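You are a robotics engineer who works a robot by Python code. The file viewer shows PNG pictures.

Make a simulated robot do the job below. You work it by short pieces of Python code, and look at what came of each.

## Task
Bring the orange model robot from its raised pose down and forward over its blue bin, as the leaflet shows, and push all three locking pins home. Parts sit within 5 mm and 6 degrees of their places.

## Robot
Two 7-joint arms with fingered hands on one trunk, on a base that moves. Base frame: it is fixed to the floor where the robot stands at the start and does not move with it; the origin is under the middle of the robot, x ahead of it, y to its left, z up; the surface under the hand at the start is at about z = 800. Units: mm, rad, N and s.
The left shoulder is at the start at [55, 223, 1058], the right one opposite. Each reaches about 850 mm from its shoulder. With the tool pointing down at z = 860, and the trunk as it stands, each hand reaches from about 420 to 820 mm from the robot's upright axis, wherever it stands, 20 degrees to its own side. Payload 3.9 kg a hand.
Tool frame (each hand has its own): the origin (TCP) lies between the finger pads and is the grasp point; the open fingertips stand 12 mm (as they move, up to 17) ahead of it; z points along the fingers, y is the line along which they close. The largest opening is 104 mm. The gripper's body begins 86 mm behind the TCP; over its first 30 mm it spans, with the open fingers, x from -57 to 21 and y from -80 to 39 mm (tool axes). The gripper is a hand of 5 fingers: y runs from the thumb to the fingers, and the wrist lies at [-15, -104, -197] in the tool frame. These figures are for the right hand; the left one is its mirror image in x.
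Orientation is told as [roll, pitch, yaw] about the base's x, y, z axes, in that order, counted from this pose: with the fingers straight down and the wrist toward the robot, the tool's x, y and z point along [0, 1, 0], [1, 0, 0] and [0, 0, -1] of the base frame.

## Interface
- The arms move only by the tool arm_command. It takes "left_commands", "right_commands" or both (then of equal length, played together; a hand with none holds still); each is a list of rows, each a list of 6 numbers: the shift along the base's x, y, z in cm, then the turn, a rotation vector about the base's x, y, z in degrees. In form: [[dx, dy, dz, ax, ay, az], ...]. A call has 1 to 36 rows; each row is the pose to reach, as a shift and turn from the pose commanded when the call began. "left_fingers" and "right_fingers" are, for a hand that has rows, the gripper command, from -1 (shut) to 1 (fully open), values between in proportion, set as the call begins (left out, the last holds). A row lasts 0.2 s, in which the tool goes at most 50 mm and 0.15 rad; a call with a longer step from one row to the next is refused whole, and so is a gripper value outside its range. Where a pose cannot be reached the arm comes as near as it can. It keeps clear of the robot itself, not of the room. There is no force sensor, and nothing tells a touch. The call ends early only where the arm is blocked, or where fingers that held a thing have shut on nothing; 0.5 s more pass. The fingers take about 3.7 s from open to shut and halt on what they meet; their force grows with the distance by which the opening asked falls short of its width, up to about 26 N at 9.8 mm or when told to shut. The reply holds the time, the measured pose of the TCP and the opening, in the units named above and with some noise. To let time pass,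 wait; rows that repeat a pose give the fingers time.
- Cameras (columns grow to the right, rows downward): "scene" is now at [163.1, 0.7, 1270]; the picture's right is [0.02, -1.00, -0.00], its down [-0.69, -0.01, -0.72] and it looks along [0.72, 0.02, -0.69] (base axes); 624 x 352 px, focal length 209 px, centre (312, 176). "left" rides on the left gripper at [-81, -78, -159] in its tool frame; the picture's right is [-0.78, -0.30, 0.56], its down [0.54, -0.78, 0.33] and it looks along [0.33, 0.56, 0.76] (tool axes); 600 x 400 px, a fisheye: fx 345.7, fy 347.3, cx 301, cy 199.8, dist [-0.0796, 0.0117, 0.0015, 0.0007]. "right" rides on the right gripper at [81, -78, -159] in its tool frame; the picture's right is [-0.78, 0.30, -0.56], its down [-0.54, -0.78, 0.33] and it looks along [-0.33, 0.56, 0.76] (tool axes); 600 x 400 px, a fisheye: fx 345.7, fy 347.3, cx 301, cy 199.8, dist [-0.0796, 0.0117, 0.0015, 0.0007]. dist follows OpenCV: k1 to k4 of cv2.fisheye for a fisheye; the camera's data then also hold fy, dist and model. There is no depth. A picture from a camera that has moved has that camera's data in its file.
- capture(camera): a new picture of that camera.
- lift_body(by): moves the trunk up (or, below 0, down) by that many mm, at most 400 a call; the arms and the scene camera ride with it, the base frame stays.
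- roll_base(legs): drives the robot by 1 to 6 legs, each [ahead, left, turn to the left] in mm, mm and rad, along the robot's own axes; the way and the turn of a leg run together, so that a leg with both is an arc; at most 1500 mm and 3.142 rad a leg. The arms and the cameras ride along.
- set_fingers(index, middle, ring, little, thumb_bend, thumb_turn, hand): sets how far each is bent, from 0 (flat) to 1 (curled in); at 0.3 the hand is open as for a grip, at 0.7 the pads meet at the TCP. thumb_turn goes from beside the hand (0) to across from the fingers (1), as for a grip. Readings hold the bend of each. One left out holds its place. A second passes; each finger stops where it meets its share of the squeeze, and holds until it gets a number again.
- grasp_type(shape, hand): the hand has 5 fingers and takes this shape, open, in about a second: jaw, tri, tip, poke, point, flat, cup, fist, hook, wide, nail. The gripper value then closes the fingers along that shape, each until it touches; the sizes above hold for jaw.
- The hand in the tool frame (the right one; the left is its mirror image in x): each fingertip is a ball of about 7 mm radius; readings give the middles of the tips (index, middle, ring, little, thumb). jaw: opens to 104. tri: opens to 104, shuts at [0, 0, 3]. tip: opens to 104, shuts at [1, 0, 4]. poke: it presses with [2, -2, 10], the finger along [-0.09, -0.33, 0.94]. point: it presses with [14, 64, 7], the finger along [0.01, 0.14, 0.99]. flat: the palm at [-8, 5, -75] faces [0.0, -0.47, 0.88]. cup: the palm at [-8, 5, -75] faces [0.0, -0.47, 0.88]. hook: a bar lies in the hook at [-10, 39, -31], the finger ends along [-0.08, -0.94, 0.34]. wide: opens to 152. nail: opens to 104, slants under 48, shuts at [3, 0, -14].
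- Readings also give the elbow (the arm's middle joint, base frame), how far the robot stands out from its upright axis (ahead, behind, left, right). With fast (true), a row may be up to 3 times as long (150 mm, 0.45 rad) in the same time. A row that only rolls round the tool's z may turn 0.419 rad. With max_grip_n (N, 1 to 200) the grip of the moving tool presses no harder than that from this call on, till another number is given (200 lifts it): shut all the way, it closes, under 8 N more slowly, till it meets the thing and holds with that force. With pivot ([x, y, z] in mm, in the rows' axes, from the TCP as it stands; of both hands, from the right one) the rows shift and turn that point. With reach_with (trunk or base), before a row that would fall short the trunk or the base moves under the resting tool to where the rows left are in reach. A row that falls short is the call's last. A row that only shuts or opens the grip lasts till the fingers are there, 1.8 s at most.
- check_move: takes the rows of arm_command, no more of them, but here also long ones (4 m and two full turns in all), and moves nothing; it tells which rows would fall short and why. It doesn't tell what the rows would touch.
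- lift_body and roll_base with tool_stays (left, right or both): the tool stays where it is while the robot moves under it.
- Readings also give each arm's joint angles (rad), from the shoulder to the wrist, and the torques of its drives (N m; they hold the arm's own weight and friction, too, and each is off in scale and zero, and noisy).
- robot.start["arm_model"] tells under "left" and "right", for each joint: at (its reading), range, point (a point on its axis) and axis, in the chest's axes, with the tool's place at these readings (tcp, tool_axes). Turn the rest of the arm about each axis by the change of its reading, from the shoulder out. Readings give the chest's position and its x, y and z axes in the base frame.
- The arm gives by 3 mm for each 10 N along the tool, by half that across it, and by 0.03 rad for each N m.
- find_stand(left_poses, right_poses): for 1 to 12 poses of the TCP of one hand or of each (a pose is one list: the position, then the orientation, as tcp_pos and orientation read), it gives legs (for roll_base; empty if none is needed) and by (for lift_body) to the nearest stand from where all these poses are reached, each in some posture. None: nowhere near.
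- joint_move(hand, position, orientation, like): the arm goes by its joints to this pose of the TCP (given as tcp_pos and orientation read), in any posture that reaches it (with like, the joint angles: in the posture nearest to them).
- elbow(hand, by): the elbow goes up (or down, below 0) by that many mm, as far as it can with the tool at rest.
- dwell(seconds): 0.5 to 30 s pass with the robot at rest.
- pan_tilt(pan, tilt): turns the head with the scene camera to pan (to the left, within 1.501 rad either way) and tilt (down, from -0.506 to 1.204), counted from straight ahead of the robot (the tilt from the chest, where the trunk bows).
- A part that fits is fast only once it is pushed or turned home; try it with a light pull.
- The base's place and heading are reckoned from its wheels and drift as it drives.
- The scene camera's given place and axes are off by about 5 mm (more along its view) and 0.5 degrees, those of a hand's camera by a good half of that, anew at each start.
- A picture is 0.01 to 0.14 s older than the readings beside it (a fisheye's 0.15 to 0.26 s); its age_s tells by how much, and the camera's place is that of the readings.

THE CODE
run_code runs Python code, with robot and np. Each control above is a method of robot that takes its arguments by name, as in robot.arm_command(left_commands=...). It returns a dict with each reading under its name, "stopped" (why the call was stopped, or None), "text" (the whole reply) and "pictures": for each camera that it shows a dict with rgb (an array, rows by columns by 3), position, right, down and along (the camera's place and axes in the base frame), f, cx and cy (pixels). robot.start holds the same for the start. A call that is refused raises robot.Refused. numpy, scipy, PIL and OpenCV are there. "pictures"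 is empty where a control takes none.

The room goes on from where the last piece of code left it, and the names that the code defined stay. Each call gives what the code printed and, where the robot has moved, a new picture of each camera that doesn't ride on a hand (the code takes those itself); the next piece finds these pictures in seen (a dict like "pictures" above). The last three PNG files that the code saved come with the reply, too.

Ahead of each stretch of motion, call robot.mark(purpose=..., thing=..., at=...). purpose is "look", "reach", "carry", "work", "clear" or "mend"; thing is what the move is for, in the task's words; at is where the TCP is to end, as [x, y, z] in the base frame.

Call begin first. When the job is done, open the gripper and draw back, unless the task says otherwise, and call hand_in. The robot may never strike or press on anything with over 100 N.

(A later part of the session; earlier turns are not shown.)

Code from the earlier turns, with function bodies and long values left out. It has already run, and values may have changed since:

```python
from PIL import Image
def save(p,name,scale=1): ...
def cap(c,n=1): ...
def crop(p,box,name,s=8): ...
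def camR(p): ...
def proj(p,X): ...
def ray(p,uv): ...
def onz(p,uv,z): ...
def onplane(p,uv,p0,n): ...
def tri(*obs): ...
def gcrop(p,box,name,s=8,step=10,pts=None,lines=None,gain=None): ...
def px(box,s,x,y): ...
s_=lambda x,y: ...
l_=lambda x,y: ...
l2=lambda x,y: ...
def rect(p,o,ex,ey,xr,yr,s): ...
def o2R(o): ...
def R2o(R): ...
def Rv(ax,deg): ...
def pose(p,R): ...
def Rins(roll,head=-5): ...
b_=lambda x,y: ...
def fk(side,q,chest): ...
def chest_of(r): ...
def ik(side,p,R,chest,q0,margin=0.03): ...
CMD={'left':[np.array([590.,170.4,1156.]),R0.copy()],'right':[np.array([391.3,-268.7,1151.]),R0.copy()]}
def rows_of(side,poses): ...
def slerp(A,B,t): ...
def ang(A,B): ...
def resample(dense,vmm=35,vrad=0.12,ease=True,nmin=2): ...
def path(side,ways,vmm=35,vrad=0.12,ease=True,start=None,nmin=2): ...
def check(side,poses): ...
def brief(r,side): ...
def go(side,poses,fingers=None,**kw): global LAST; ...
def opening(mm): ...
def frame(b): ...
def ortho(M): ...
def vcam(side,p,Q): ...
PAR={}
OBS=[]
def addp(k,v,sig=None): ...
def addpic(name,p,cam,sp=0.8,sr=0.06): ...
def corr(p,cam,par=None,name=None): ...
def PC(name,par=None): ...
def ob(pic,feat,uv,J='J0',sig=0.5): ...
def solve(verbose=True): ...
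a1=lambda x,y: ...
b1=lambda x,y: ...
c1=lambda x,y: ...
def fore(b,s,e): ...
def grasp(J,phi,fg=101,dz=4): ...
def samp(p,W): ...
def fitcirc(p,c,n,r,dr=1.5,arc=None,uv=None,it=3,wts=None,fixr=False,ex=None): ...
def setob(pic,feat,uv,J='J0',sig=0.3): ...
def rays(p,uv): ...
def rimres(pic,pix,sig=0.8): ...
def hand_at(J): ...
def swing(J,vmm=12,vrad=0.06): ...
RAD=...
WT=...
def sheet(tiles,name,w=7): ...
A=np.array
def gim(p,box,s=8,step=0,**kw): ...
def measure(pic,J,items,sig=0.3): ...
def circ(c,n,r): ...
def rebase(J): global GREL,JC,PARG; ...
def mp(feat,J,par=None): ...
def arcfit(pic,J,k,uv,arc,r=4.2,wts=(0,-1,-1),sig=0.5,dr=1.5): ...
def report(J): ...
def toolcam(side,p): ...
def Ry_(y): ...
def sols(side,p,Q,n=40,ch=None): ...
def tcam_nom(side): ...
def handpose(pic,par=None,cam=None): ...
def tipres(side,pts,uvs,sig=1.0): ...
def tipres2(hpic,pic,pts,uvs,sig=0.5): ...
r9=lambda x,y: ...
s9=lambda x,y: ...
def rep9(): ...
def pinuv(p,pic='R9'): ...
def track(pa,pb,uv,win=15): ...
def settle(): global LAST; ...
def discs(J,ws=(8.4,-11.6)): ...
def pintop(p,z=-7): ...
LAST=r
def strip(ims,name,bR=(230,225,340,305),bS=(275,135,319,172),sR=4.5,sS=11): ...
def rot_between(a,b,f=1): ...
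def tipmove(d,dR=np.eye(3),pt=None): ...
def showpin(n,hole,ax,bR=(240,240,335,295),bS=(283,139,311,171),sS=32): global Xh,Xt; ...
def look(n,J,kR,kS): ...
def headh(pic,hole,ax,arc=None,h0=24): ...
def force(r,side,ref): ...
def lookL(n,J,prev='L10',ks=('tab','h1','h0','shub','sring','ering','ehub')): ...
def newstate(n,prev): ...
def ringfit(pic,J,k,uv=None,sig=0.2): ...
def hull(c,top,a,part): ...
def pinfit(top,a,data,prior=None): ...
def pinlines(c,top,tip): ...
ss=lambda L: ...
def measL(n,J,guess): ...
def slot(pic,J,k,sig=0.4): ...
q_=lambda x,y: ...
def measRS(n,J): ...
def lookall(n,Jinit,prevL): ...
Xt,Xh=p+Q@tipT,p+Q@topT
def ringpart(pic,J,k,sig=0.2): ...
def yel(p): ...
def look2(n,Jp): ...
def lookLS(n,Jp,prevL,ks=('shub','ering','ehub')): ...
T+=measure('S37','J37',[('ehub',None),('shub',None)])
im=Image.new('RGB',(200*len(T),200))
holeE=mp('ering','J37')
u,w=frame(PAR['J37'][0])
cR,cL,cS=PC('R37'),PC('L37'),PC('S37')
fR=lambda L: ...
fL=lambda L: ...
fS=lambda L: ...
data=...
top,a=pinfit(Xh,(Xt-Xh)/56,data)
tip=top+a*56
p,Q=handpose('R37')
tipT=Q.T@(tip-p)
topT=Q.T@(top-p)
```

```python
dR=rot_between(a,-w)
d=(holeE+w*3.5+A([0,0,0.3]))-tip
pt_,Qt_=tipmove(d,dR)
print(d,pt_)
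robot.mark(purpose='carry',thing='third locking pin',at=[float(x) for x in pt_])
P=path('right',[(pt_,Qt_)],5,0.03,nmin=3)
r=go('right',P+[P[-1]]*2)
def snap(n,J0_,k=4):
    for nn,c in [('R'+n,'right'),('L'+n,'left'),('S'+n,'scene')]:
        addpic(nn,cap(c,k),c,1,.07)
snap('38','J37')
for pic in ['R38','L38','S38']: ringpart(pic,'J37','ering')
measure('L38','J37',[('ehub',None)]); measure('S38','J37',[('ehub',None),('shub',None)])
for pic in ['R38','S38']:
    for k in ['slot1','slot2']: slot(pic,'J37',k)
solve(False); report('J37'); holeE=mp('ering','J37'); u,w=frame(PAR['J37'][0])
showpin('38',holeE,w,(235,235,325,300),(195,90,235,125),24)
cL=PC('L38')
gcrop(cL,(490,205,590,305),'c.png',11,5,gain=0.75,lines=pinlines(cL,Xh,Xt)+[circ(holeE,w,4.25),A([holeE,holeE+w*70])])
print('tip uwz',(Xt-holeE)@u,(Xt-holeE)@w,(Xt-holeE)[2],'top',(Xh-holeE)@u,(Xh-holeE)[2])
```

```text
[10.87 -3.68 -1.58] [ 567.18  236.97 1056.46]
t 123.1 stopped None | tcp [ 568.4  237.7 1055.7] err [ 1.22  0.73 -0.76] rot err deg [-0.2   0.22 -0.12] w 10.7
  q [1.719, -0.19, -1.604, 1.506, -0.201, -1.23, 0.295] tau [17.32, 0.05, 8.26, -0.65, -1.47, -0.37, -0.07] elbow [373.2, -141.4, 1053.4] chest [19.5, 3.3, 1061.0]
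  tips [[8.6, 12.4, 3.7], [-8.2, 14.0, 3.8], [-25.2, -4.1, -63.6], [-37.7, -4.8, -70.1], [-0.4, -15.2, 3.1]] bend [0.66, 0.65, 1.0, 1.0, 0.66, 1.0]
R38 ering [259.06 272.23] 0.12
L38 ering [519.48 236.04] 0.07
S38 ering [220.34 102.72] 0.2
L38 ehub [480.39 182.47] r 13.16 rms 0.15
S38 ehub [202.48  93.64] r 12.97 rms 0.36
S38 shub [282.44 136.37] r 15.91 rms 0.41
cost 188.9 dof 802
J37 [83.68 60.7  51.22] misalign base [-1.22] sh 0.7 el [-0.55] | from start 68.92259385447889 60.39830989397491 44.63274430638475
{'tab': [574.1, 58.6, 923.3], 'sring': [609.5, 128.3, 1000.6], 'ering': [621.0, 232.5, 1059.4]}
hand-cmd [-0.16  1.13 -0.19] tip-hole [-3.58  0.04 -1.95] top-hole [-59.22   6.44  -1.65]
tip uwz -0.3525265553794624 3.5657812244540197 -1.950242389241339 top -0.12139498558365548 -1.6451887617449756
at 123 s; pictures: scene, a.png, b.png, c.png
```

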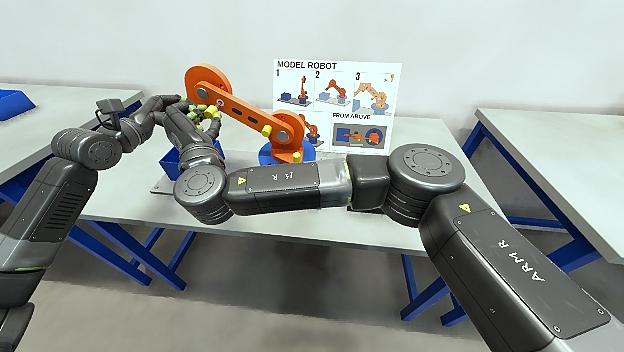

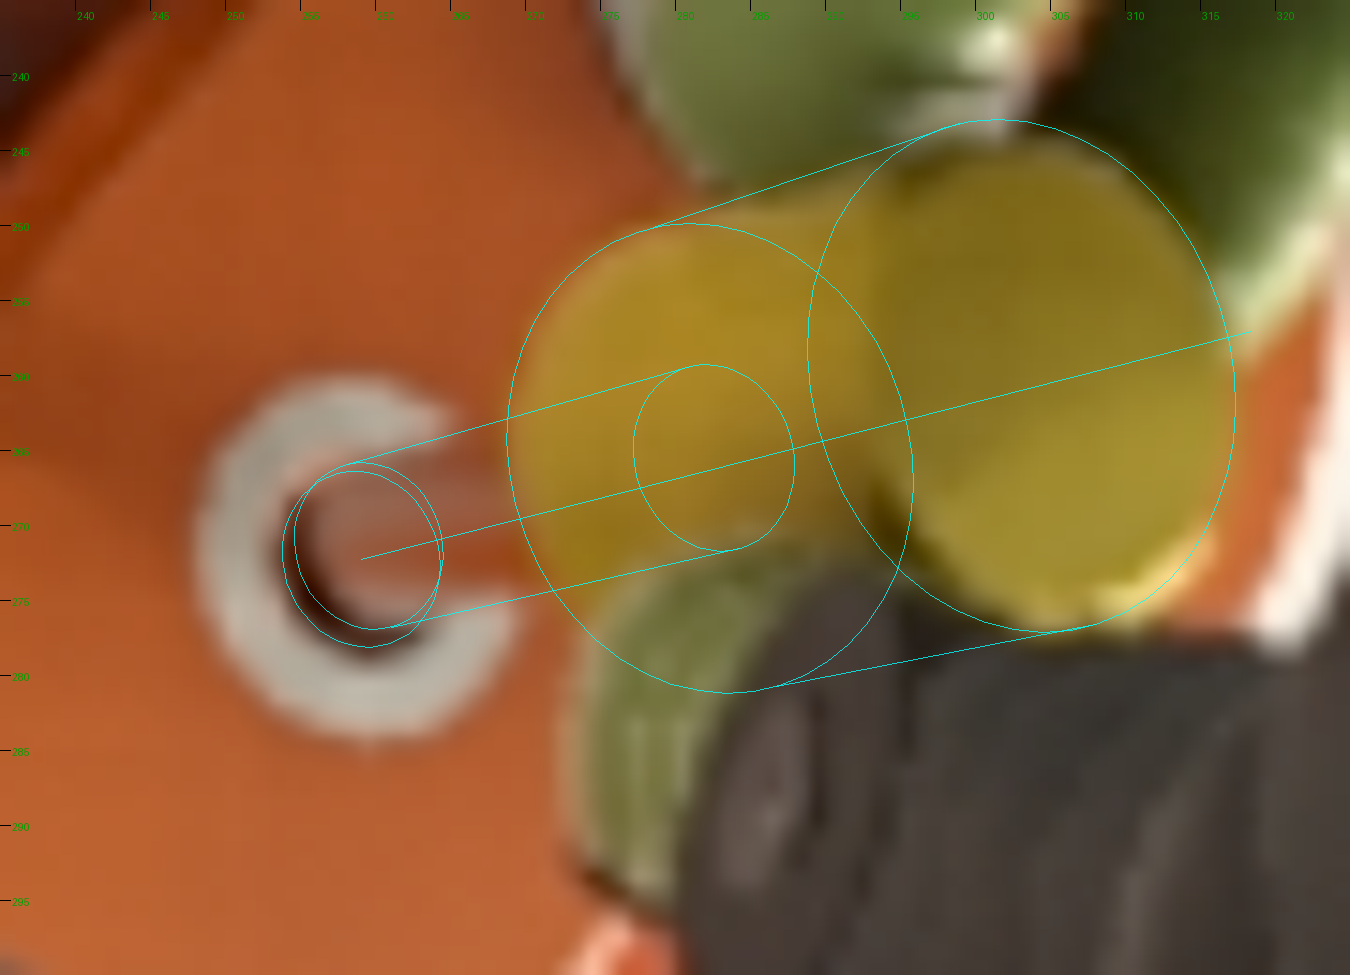

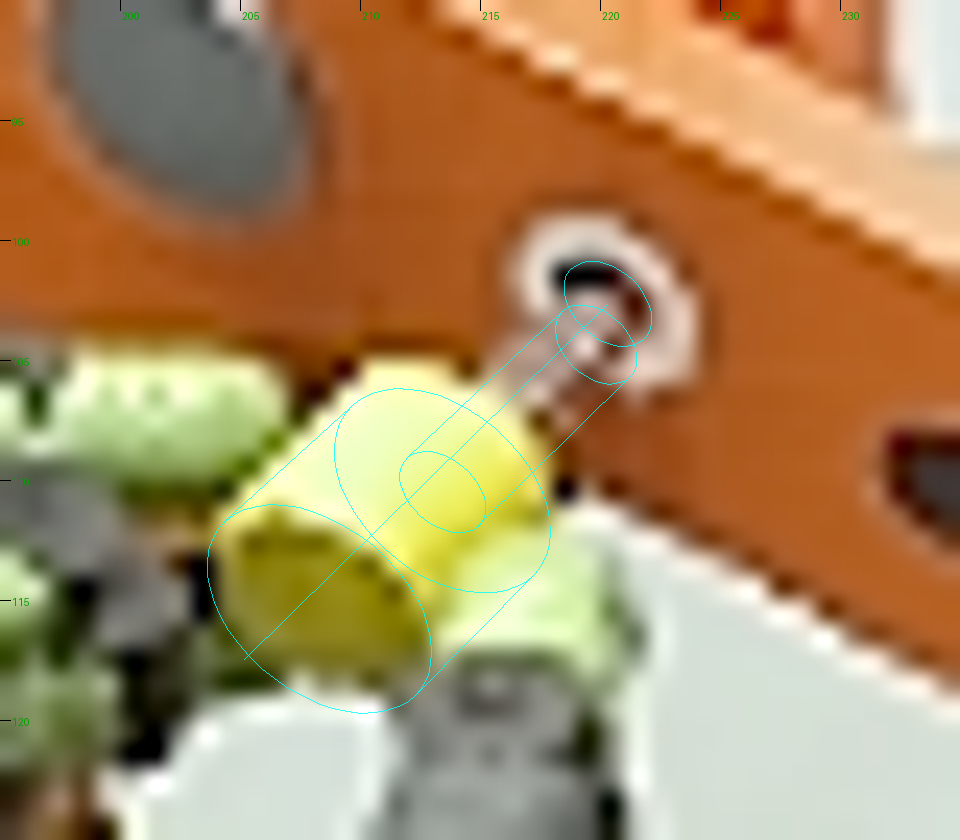

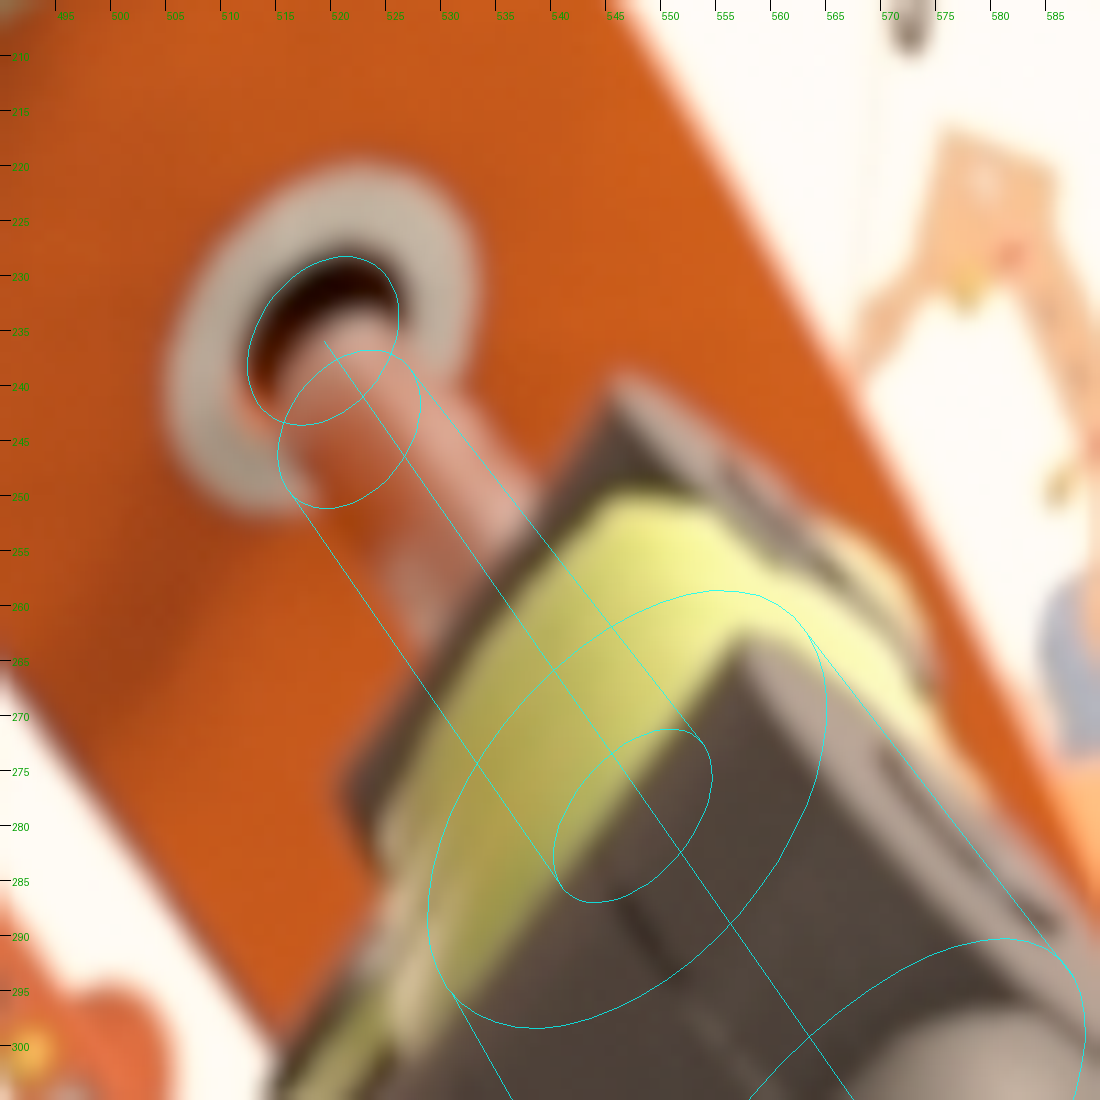

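```python
cR,cL,cS=PC('R38'),PC('L38'),PC('S38')
fR=lambda L:[(235+x/15,235+y/15) for x,y in L]
fS=lambda L:[(195+x/24,90+y/24) for x,y in L]
data=[(cR,'head',fR([(508,420),(530,320),(580,258),(650,225),(740,205),(1020,138),(1120,165),(1195,250),(1232,380),(1215,500),(1160,595),(1050,640),(520,510),(550,580)]),0.4),
      (cR,'shaft',fR([(305,545),(330,600),(380,620),(420,445)]),0.6),
      (cL,'shaft',fL([(365,308),(400,325),(450,385),(530,490),(320,330),(272,400),(310,480),(420,640)]),0.5),
      (cS,'head',fS([(215,520),(310,415),(400,355),(490,385),(548,470)]),0.5)]
top,a=pinfit(Xh,(Xt-Xh)/56,data); tip=top+a*56
print('tip-hole uwz',(tip-holeE)@u,(tip-holeE)@w,(tip-holeE)[2],'axis err deg',np.degrees(a@u),np.degrees(a[2]))
```

```text
pinfit res [ 0.8  1.9  2.1  1.5 -0.2 -1.5  0.9  0.8  0.1 -0.3  0.8  0.4  0.1  0.1  0.2 -0.1 -0.8  0.3  0.  -0.1  0.3 -0.  -1.  -0.1 -1.  -0.9  0.1  0.8  1.4  1.4  0.5]
tip-hole uwz 0.15940598325467983 2.184714274979035 -0.6652573000321809 axis err deg 0.1145096568897612 0.17803828875175323
at 123 s; pictures: none, as the robot has not moved
```

```python
ref=A(LAST['right_joint torques'])
p0,Q0=CMD['right'][0].copy(),CMD['right'][1].copy()
up=A([0,0,0.7]); pIn0=p0+up-w*2.2   # cmd at which tip is at mouth
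robot.mark(purpose='work',thing='third locking pin (elbow)',at=[float(x) for x in pIn0-w*33])
P=[(p0+up-w*s,Q0) for s in [0.7,2.5,5,8,11,14.2]]
r=go('right',P+[P[-1]])
print(force(r,'right',ref))
snap('39','J37',3)
for pic in ['R39','L39','S39']: 
    c=PC(pic); ex=c['position']-holeE; ex-=w*(ex@w)
    f=fitcirc(c,holeE,w,8.6,dr=1.6,wts=WT['ering'],it=6,fixr=True,ex=ex,arc=[(-115,115)]); print(pic,f['uv'],f['c']-holeE)
gcrop(PC('R39'),(235,235,325,300),'a.png',10,5,gain=0.75)
gcrop(PC('S39'),(195,85,240,125),'b.png',18,5,gain=0.75)
gcrop(PC('L39'),(490,205,590,305),'c.png',7,5,gain=0.75)
```

```text
t 124.6 stopped None | tcp [ 579.6  235.9 1056.7] err [-1.69  0.49 -0.46] rot err deg [-0.2   0.22 -0.12] w 10.7
  q [1.717, -0.182, -1.6, 1.477, -0.204, -1.192, 0.298] tau [16.82, 0.69, 8.03, -0.16, -1.6, -0.29, -0.01] elbow [377.8, -141.5, 1050.5] chest [19.6, 3.3, 1061.0]
  tips [[8.6, 12.4, 3.7], [-8.2, 14.0, 3.8], [-25.2, -4.1, -63.6], [-37.7, -4.8, -70.1], [-0.4, -15.2, 3.1]] bend [0.66, 0.65, 1.0, 1.0, 0.66, 1.0]
[-0.98 -0.34 -0.01]
R39 [265.   268.42] [ 0.06  0.52 -1.35]
L39 [519.42 236.15] [-0.07 -0.64  0.32]
S39 [220.28 102.65] [ 0.03  0.24 -0.39]
at 125 s; pictures: scene, a.png, b.png, c.png
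```

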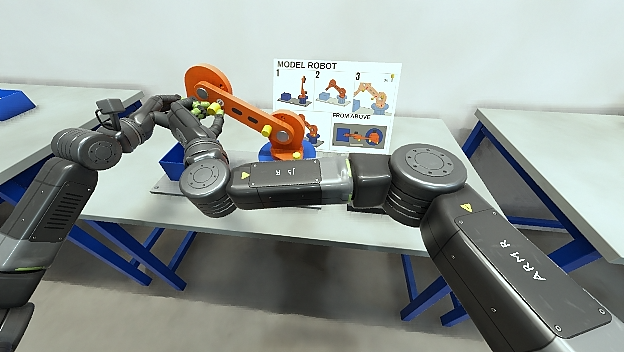

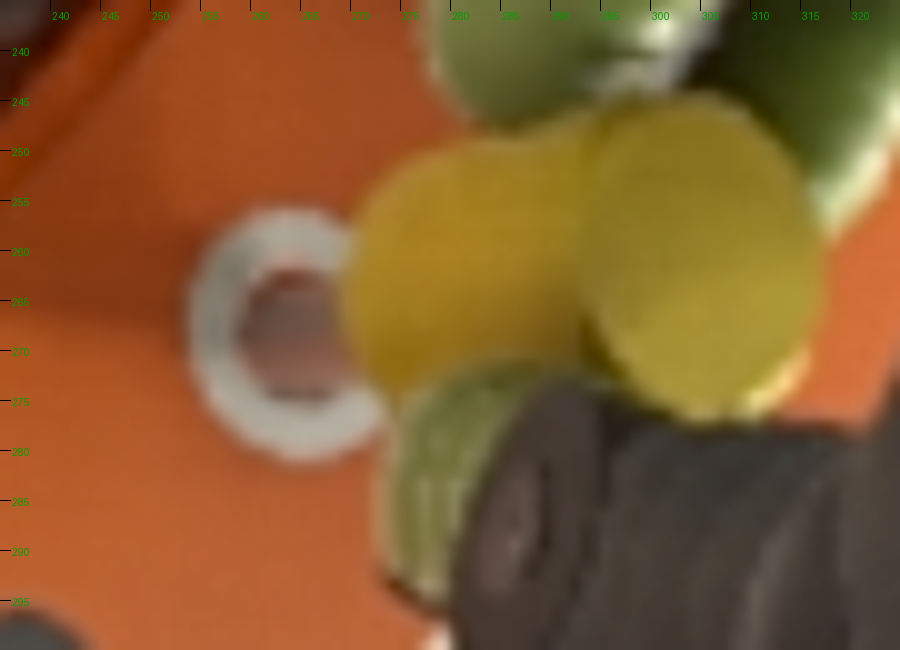

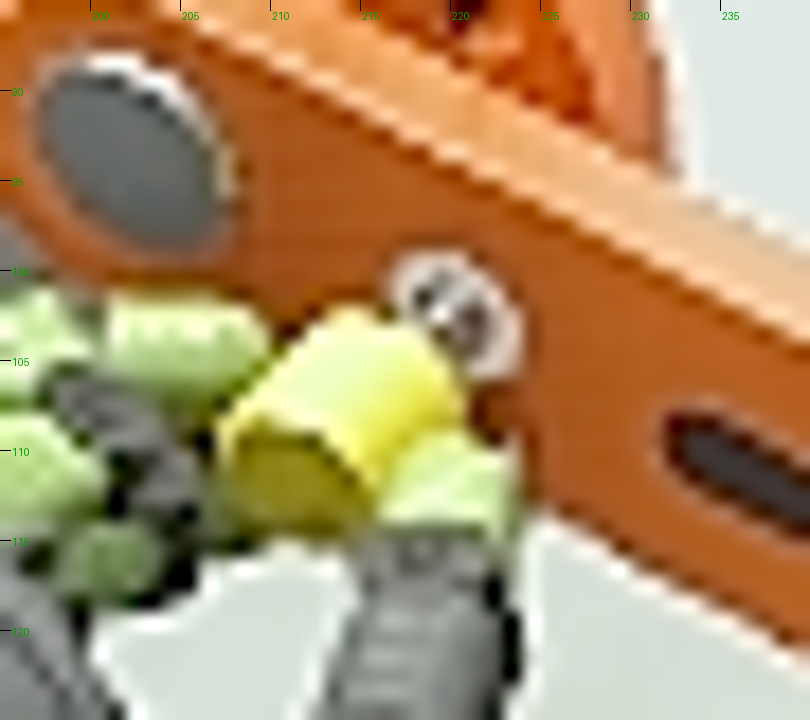

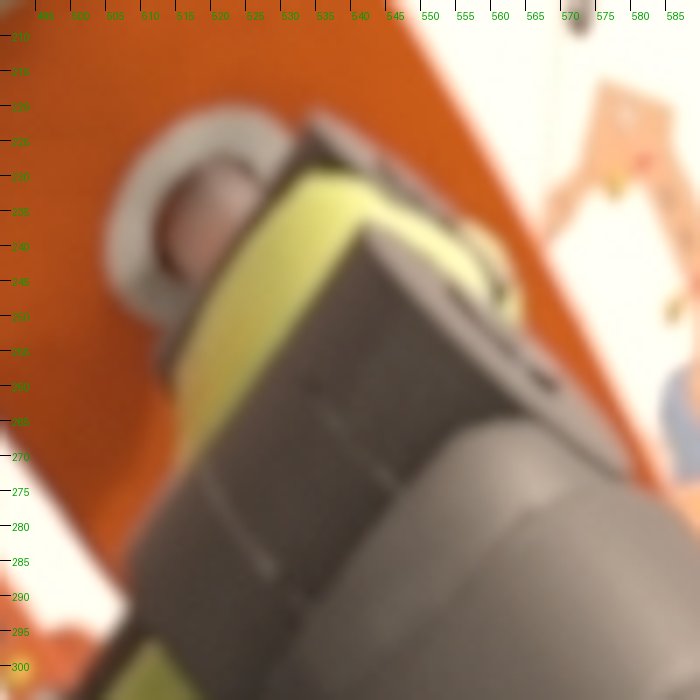

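```python
P=[(p0+up-w*s,Q0) for s in [16.5,19.5,22.5,26,29.5,32.5,35,36.5]]
r=go('right',P+[P[-1]])
print(force(r,'right',ref))
snap('40','J37',3)
addp('J40',PAR['J37'],3)
measure('L40','J40',[('ehub',None)]); measure('S40','J40',[('ehub',None),('shub',None)])
for pic in ['R40','S40']:
    for k in ['slot1','slot2']: slot(pic,'J40',k)
solve(False); report('J40')
h40=mp('ering','J40'); w40=frame(PAR['J40'][0])[1]
L=lambda c:pinlines(c,h40+w40*24.2,h40-w40*31.8)[:4]
gcrop(PC('R40'),(245,230,335,300),'a.png',12,5,gain=0.75,lines=L(PC('R40')))
gcrop(PC('S40'),(195,85,240,125),'b.png',18,5,gain=0.75,lines=L(PC('S40')))
Image.fromarray(PC('L40')['rgb']).resize((1200,800)).save('c.png')
```

```text
t 126.4 stopped None | tcp [ 602.   232.8 1057.1] err [-1.45 -0.16 -0.06] rot err deg [-0.2   0.22 -0.07] w 12.4
  q [1.714, -0.175, -1.592, 1.414, -0.211, -1.121, 0.307] tau [17.93, 1.73, 8.32, -0.87, -1.79, -0.66, -0.1] elbow [374.4, -145.4, 1051.0] chest [19.5, 3.6, 1061.0]
  tips [[9.0, 11.7, 3.3], [-8.2, 14.0, 3.8], [-25.2, -4.1, -63.6], [-37.7, -4.8, -70.1], [0.8, -14.3, 2.6]] bend [0.66, 0.65, 1.0, 1.0, 0.65, 1.0]
[ 0.05 -1.62  1.18]
L40 ehub [480.45 182.49] r 13.16 rms 0.18
S40 ehub [202.73  93.38] r 12.66 rms 0.66
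S40 shub [282.62 136.33] r 15.94 rms 0.35
cost 201.3 dof 816
J40 [84.2  60.86 51.22] misalign base [-0.67] sh 0.86 el [-0.4] | from start 69.43244283526258 60.55754293264786 44.78846996302065
{'tab': [574.4, 58.0, 923.2], 'sring': [609.1, 128.1, 1000.4], 'ering': [619.7, 232.7, 1059.0]}
at 126 s; pictures: scene, a.png, b.png, c.png
```

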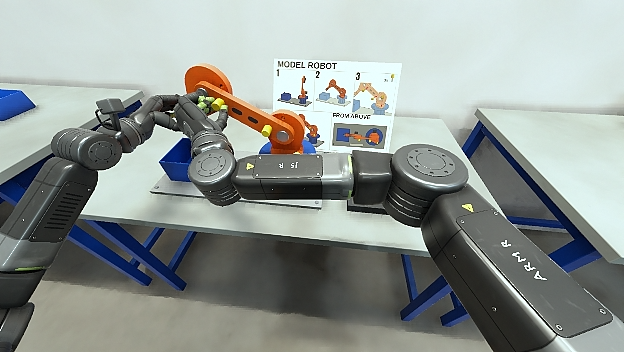

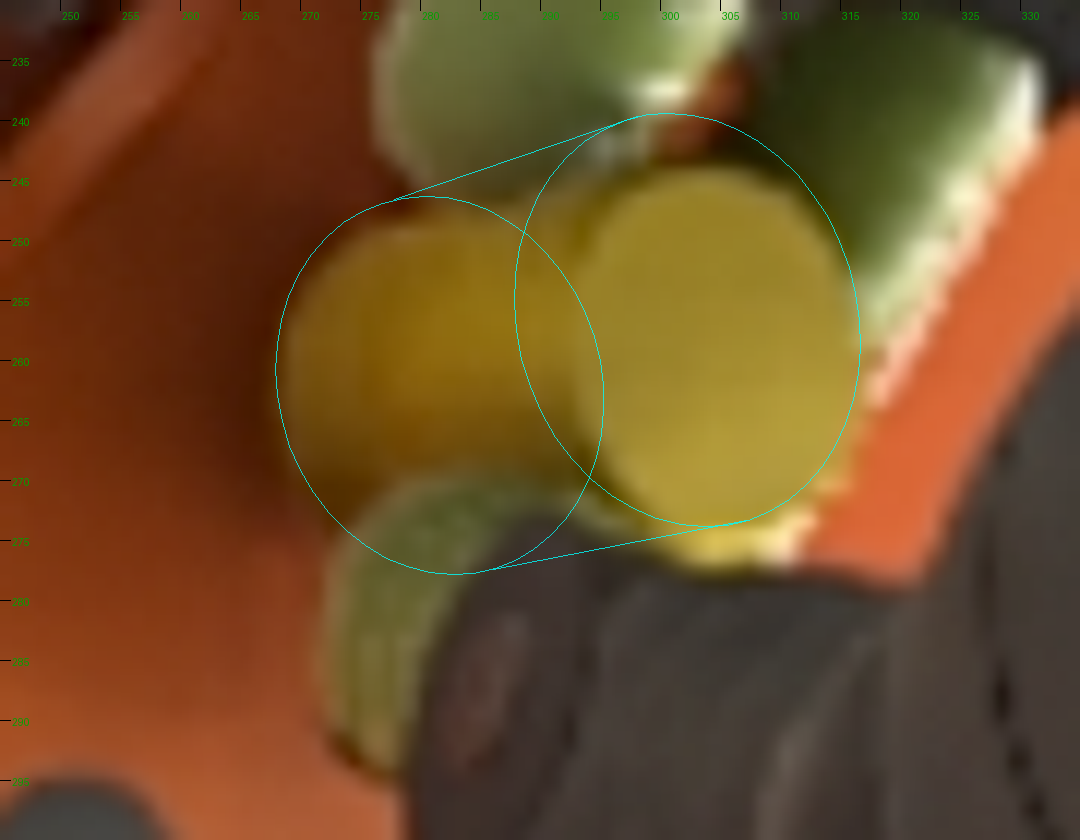

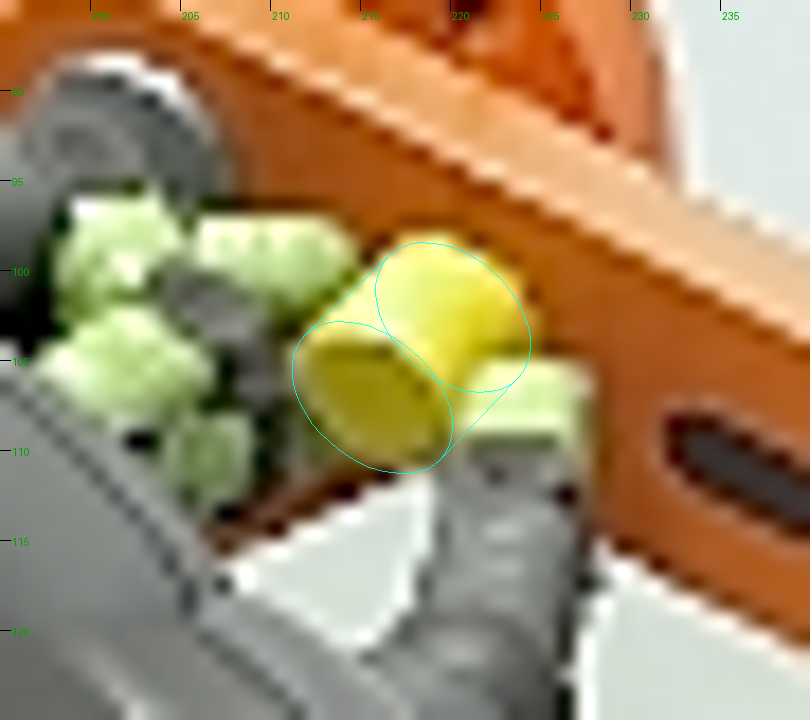

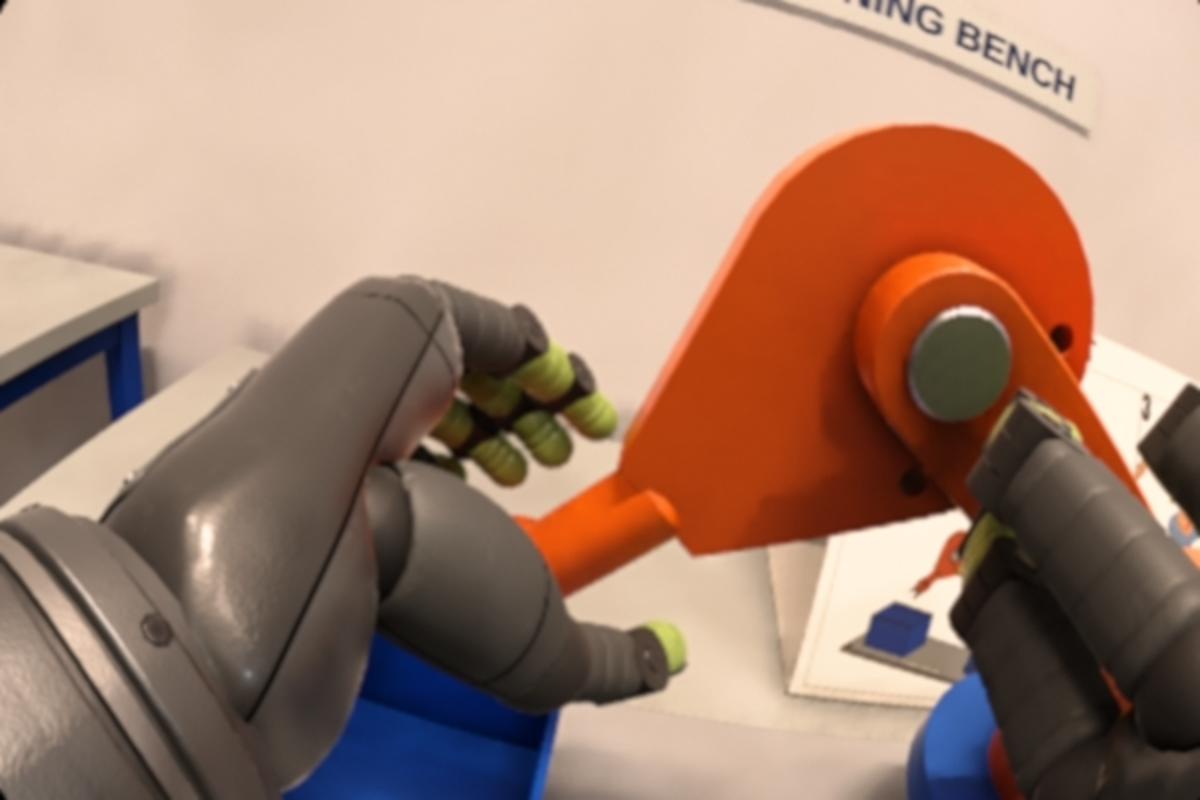

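```python
P=[(p0+up-w*s,Q0) for s in [38,39.5,40.5]]
r=go('right',P+[P[-1]])
print(force(r,'right',ref))
snap('41','J37',3)
addp('J41',PAR['J37'],3)
measure('L41','J41',[('ehub',None)]); measure('S41','J41',[('shub',None)])
for pic in ['R41','S41']:
    for k in ['slot1','slot2']: slot(pic,'J41',k)
print([(o[0],o[1],o[2].round(2).tolist()) for o in OBS if o[0] in('R40','R41','S40','S41','S38') and 'slot' in o[1]])
gcrop(PC('R41'),(245,230,335,300),'a.png',12,5,gain=0.75)
gcrop(PC('S41'),(195,85,240,125),'b.png',18,5,gain=0.75)
```

```text
t 127.3 stopped None | tcp [ 604.8  233.9 1058. ] err [-2.63  1.38  0.84] rot err deg [-0.2   0.22 -0.07] w 13.5
  q [1.71, -0.178, -1.593, 1.4, -0.216, -1.108, 0.311] tau [17.8, 2.44, 8.43, -2.01, -1.62, -0.95, -0.09] elbow [375.5, -147.0, 1050.6] chest [17.0, 3.3, 1062.9]
  tips [[9.0, 11.7, 3.3], [-9.1, 13.0, 3.0], [-25.2, -4.1, -63.6], [-37.7, -4.8, -70.1], [0.8, -14.3, 2.6]] bend [0.67, 0.66, 1.0, 1.0, 0.65, 1.0]
[ 2.65 -1.78  0.76]
L41 ehub [478.96 181.93] r 13.08 rms 0.15
S41 shub [282.6  136.28] r 15.88 rms 0.36
[('S38', 'slot1', [252.78, 120.13]), ('S38', 'slot2', [236.91, 111.61]), ('R40', 'slot1', [205.66, 365.61]), ('R40', 'slot2', [245.69, 310.73]), ('S40', 'slot1', [252.91, 120.11]), ('S40', 'slot2', [236.64, 111.51]), ('R41', 'slot1', [208.09, 366.86]), ('R41', 'slot2', [248.09, 311.22]), ('S41', 'slot1', [252.99, 120.07]), ('S41', 'slot2', [236.81, 111.42])]
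at 127 s; pictures: scene, a.png, b.png
```

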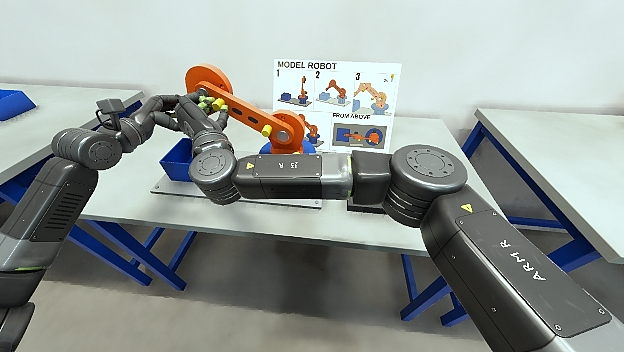

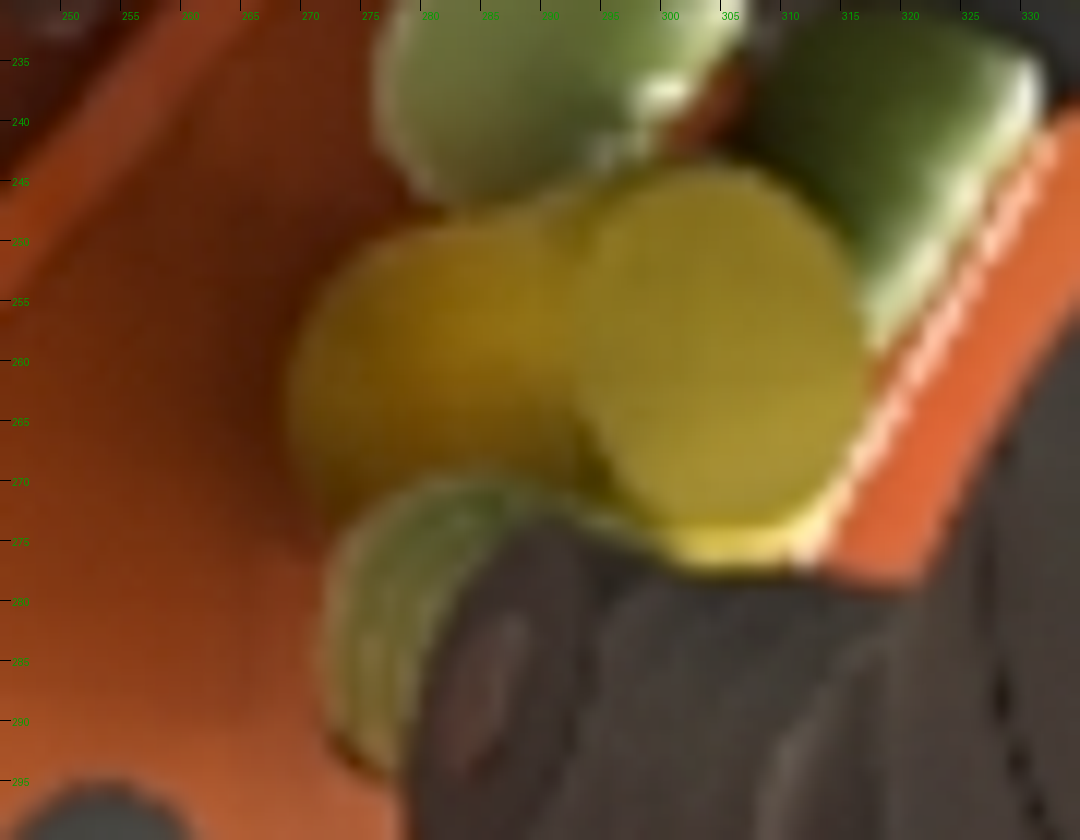

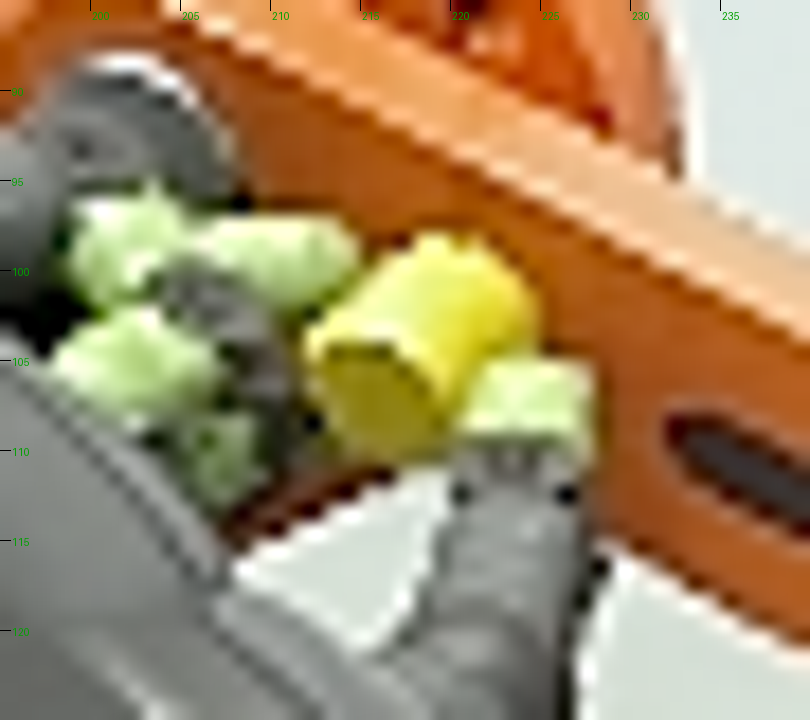

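```python
pl,Ql=CMD['left']
robot.mark(purpose='work',thing='orange model robot (back it against the elbow pin)',at=[float(x) for x in pl])
r=go('left',[(pl,Ql)]*3,fingers=-1,max_grip_n=10)
print(force(r,'right',ref), r['right_width'], r['right_tcp_pos'])
snap('42','J37',3)
addp('J42',PAR['J37'],3)
measure('L42','J42',[('ehub',None)]); measure('S42','J42',[('shub',None)])
for pic in ['R42','S42']:
    for k in ['slot1','slot2']: slot(pic,'J42',k)
print([(o[0],o[1],o[2].round(2).tolist()) for o in OBS if o[0] in('R42','R41','S42','S41') and 'slot' in o[1]])
gcrop(PC('R42'),(245,230,335,300),'a.png',8,5,gain=0.75)
Image.fromarray(PC('R42')['rgb']).resize((1200,800)).save('b.png')
Image.fromarray(PC('L42')['rgb']).resize((1200,800)).save('c.png')
```

```text
t 130.0 stopped None | tcp [ 657.6  327.5 1000.3] err [-1.27 -2.14 -0.72] rot err deg [ 0.01 -0.14 -0.11] w 21.6
  q [0.82, 0.929, -0.272, 1.686, 1.058, -0.63, 0.899] tau [12.46, 9.06, 9.48, 3.93, -0.22, 1.16, 0.27] elbow [193.8, 483.1, 910.1] chest [17.3, 3.3, 1062.8]
  tips [[-6.1, 18.4, 3.6], [10.6, 19.4, 4.1], [28.1, 25.3, -0.2], [43.4, 16.4, -13.4], [0.1, -14.2, 3.1]] bend [0.6, 0.6, 0.56, 0.66, 0.63, 1.0]
[ 1.08 -4.07  0.69] 12.6 [605.0, 234.1, 1057.6]
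L42 ehub [477.5  181.87] r 12.93 rms 0.13
S42 shub [282.53 136.31] r 15.82 rms 0.34
[('R41', 'slot1', [208.09, 366.86]), ('R41', 'slot2', [248.09, 311.22]), ('S41', 'slot1', [252.99, 120.07]), ('S41', 'slot2', [236.81, 111.42]), ('R42', 'slot1', [208.8, 367.64]), ('R42', 'slot2', [248.77, 311.52]), ('S42', 'slot1', [252.93, 120.09]), ('S42', 'slot2', [236.64, 111.47])]
at 130 s; pictures: scene, a.png, b.png, c.png
```

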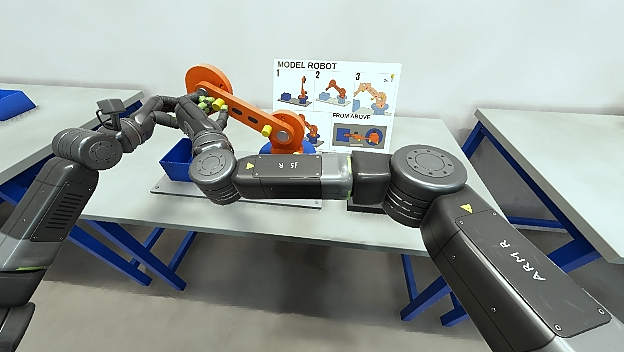

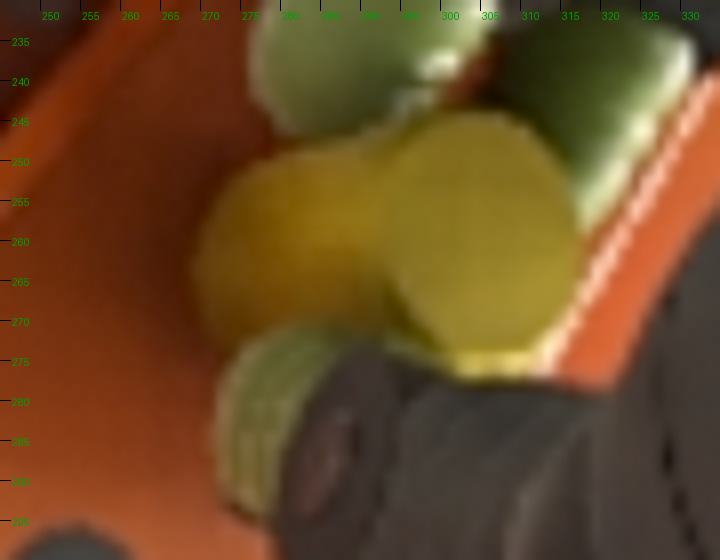

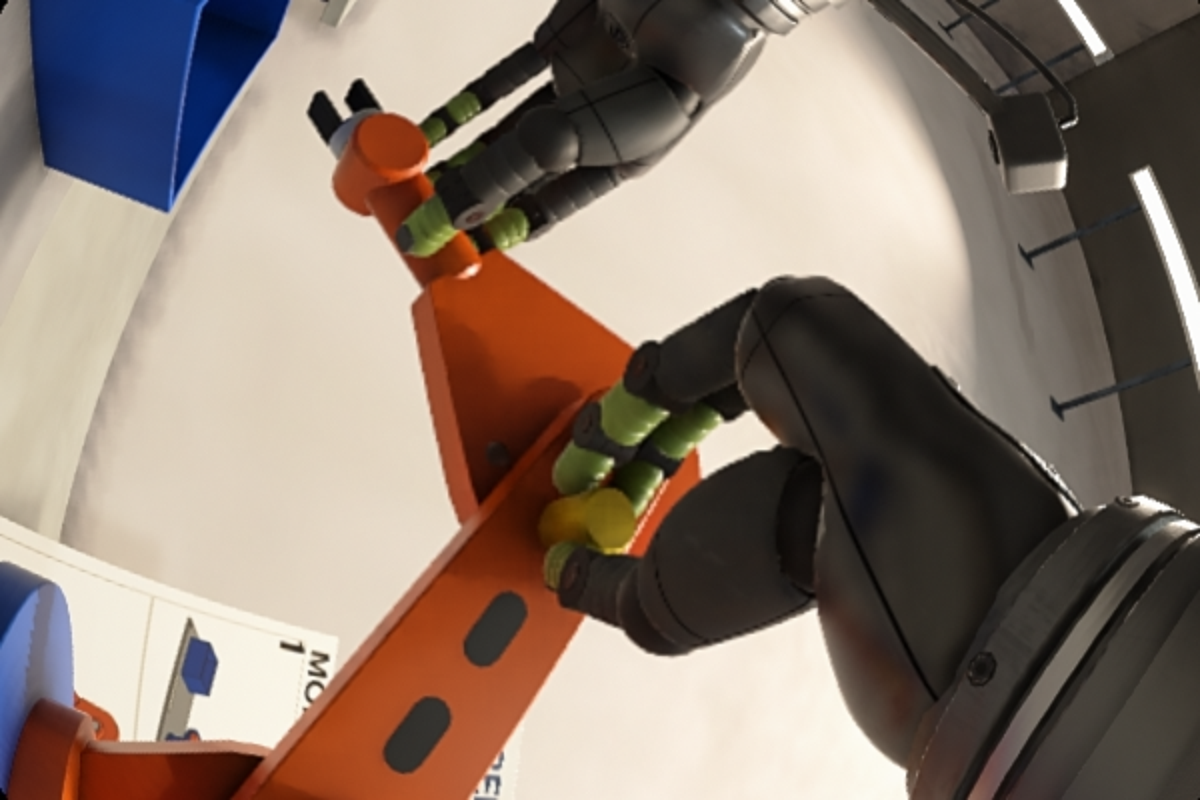

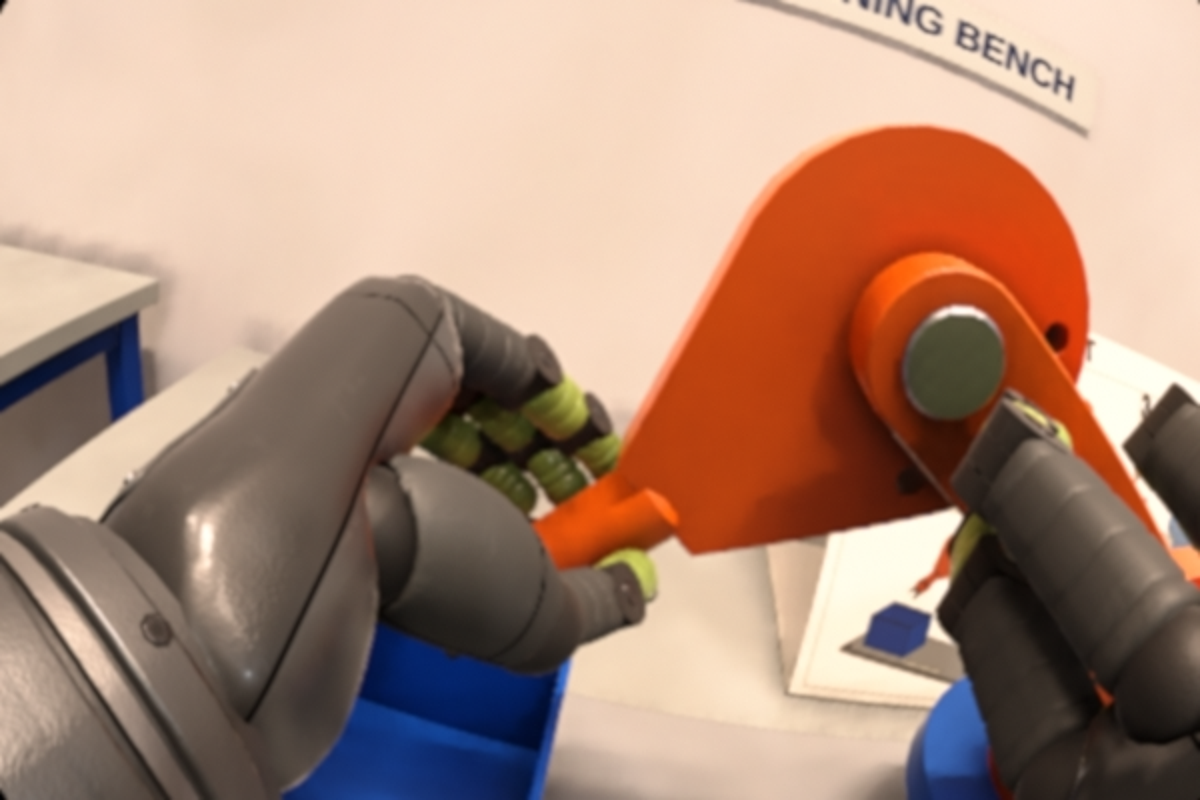

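```python
rebase((83.6,60.7,51.0))
P=swing((84.7,60.7,51.0),2,0.02)
robot.mark(purpose='work',thing='third locking pin (press home)',at=[float(x) for x in P[-1][0]])
print(len(P),P[-1][0]-CMD['left'][0])
r=go('left',P+[P[-1]])
print(force(r,'right',ref), r['right_width'], r['right_tcp_pos'])
snap('43','J37',3)
addp('J43',PAR['J37'],3)
measure('L43','J43',[('ehub',None)]); measure('S43','J43',[('shub',None)])
for pic in ['R43','S43']:
    for k in ['slot1','slot2']: slot(pic,'J43',k)
print([(o[0],o[1],o[2].round(2).tolist()) for o in OBS if o[0] in('R42','R43','S42','S43') and 'slot' in o[1]])
gcrop(PC('R43'),(245,230,335,300),'a.png',8,5,gain=0.75)
gcrop(PC('S43'),(195,85,240,125),'b.png',18,5,gain=0.75)
```

```text
5 [-4.59  0.46  0.  ]
t 131.5 stopped None | tcp [ 655.9  329.3 1000.3] err [ 1.62 -0.79 -0.72] rot err deg [-0.08 -0.19 -0.34] w 21.8
  q [0.805, 0.929, -0.26, 1.705, 1.018, -0.639, 0.939] tau [12.18, 11.03, 10.79, 3.22, -0.23, 1.29, 0.28] elbow [191.6, 479.5, 908.8] chest [18.0, 1.3, 1061.4]
  tips [[-5.6, 19.6, 3.4], [10.9, 21.4, 4.2], [28.1, 25.3, -0.2], [41.3, 16.0, -13.1], [0.1, -14.2, 3.1]] bend [0.6, 0.6, 0.57, 0.65, 0.63, 1.0]
[ 2.91 -2.32  1.03] 13.6 [604.7, 234.0, 1057.6]
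L43 ehub [477.5  181.94] r 12.97 rms 0.12
S43 shub [282.24 136.33] r 15.79 rms 0.5
[('R42', 'slot1', [208.8, 367.64]), ('R42', 'slot2', [248.77, 311.52]), ('S42', 'slot1', [252.93, 120.09]), ('S42', 'slot2', [236.64, 111.47]), ('R43', 'slot1', [208.89, 367.75]), ('R43', 'slot2', [248.93, 311.74]), ('S43', 'slot1', [252.66, 120.16]), ('S43', 'slot2', [236.39, 111.64])]
at 131 s; pictures: scene, a.png, b.png
```

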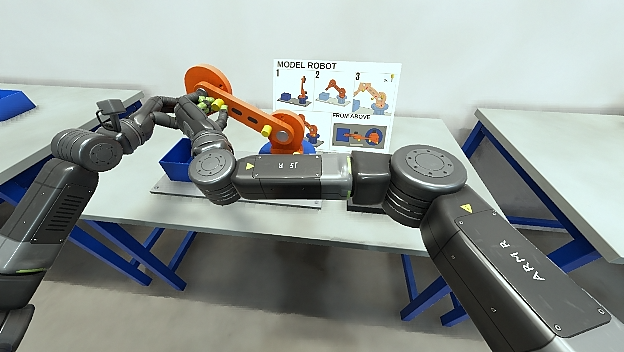

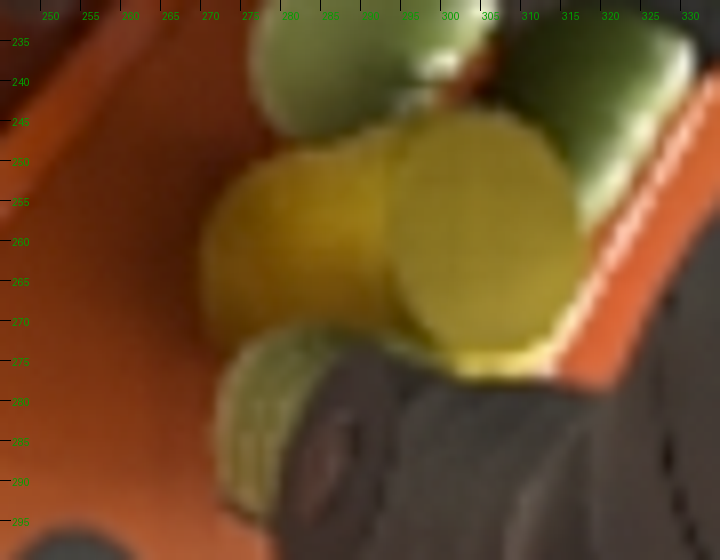

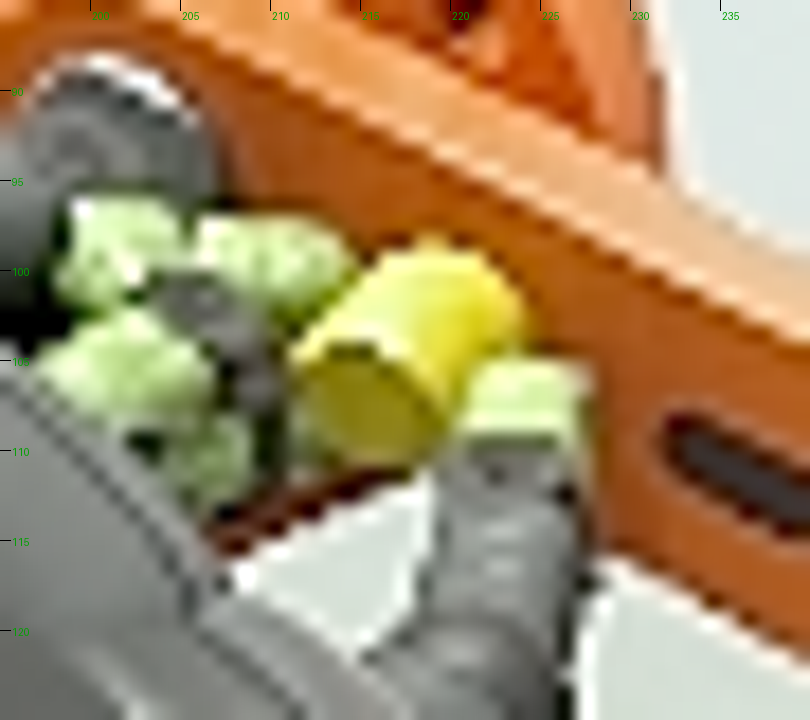

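```python
pr,Qr=CMD['right'][0].copy(),CMD['right'][1].copy()
pb=pr+w*60+A([0,-18,0])
robot.mark(purpose='clear',thing='third locking pin',at=[float(x) for x in pb])
r=go('right',[(pr,Qr)]*2,fingers=opening(38))
P=path('right',[(pr+w*24,Qr),(pb,Qr)],14,0.1)
r=go('right',P+[P[-1]])
snap('44','J37',4)
Image.fromarray(PC('R44')['rgb']).resize((1200,800)).save('b.png')
Image.fromarray(PC('L44')['rgb']).resize((1200,800)).save('c.png')
```

```text
t 133.4 stopped None | tcp [ 607.7  232.5 1056.2] err [ 0.27 -0.02 -0.96] rot err deg [-0.2   0.16 -0.02] w 38.2
  q [1.712, -0.176, -1.593, 1.396, -0.216, -1.105, 0.311] tau [17.75, 0.27, 8.09, -0.46, -1.6, -0.18, -0.05] elbow [376.4, -146.2, 1052.0] chest [18.4, 0.8, 1061.4]
  tips [[9.5, 26.4, 4.0], [-9.2, 24.0, 4.0], [-24.8, -6.8, -55.4], [-35.1, -8.2, -62.0], [-0.3, -27.2, 3.1]] bend [0.55, 0.57, 0.95, 0.96, 0.55, 1.0]
t 135.4 stopped None | tcp [ 547.7  220.6 1058.7] err [-0.1  -0.52  1.54] rot err deg [-0.2   0.16 -0.14] w 39.0
  q [1.714, -0.152, -1.595, 1.621, -0.197, -1.304, 0.269] tau [15.74, -0.13, 7.83, -0.43, -1.61, -0.33, 0.0] elbow [377.3, -153.6, 1053.2] chest [18.3, 1.2, 1061.4]
  tips [[9.4, 26.6, 3.9], [-9.9, 26.5, 4.0], [-24.8, -6.8, -55.4], [-37.2, -7.6, -62.8], [-0.3, -27.2, 3.1]] bend [0.55, 0.55, 0.95, 0.96, 0.55, 1.0]
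at 135 s; pictures: scene, b.png, c.png
```

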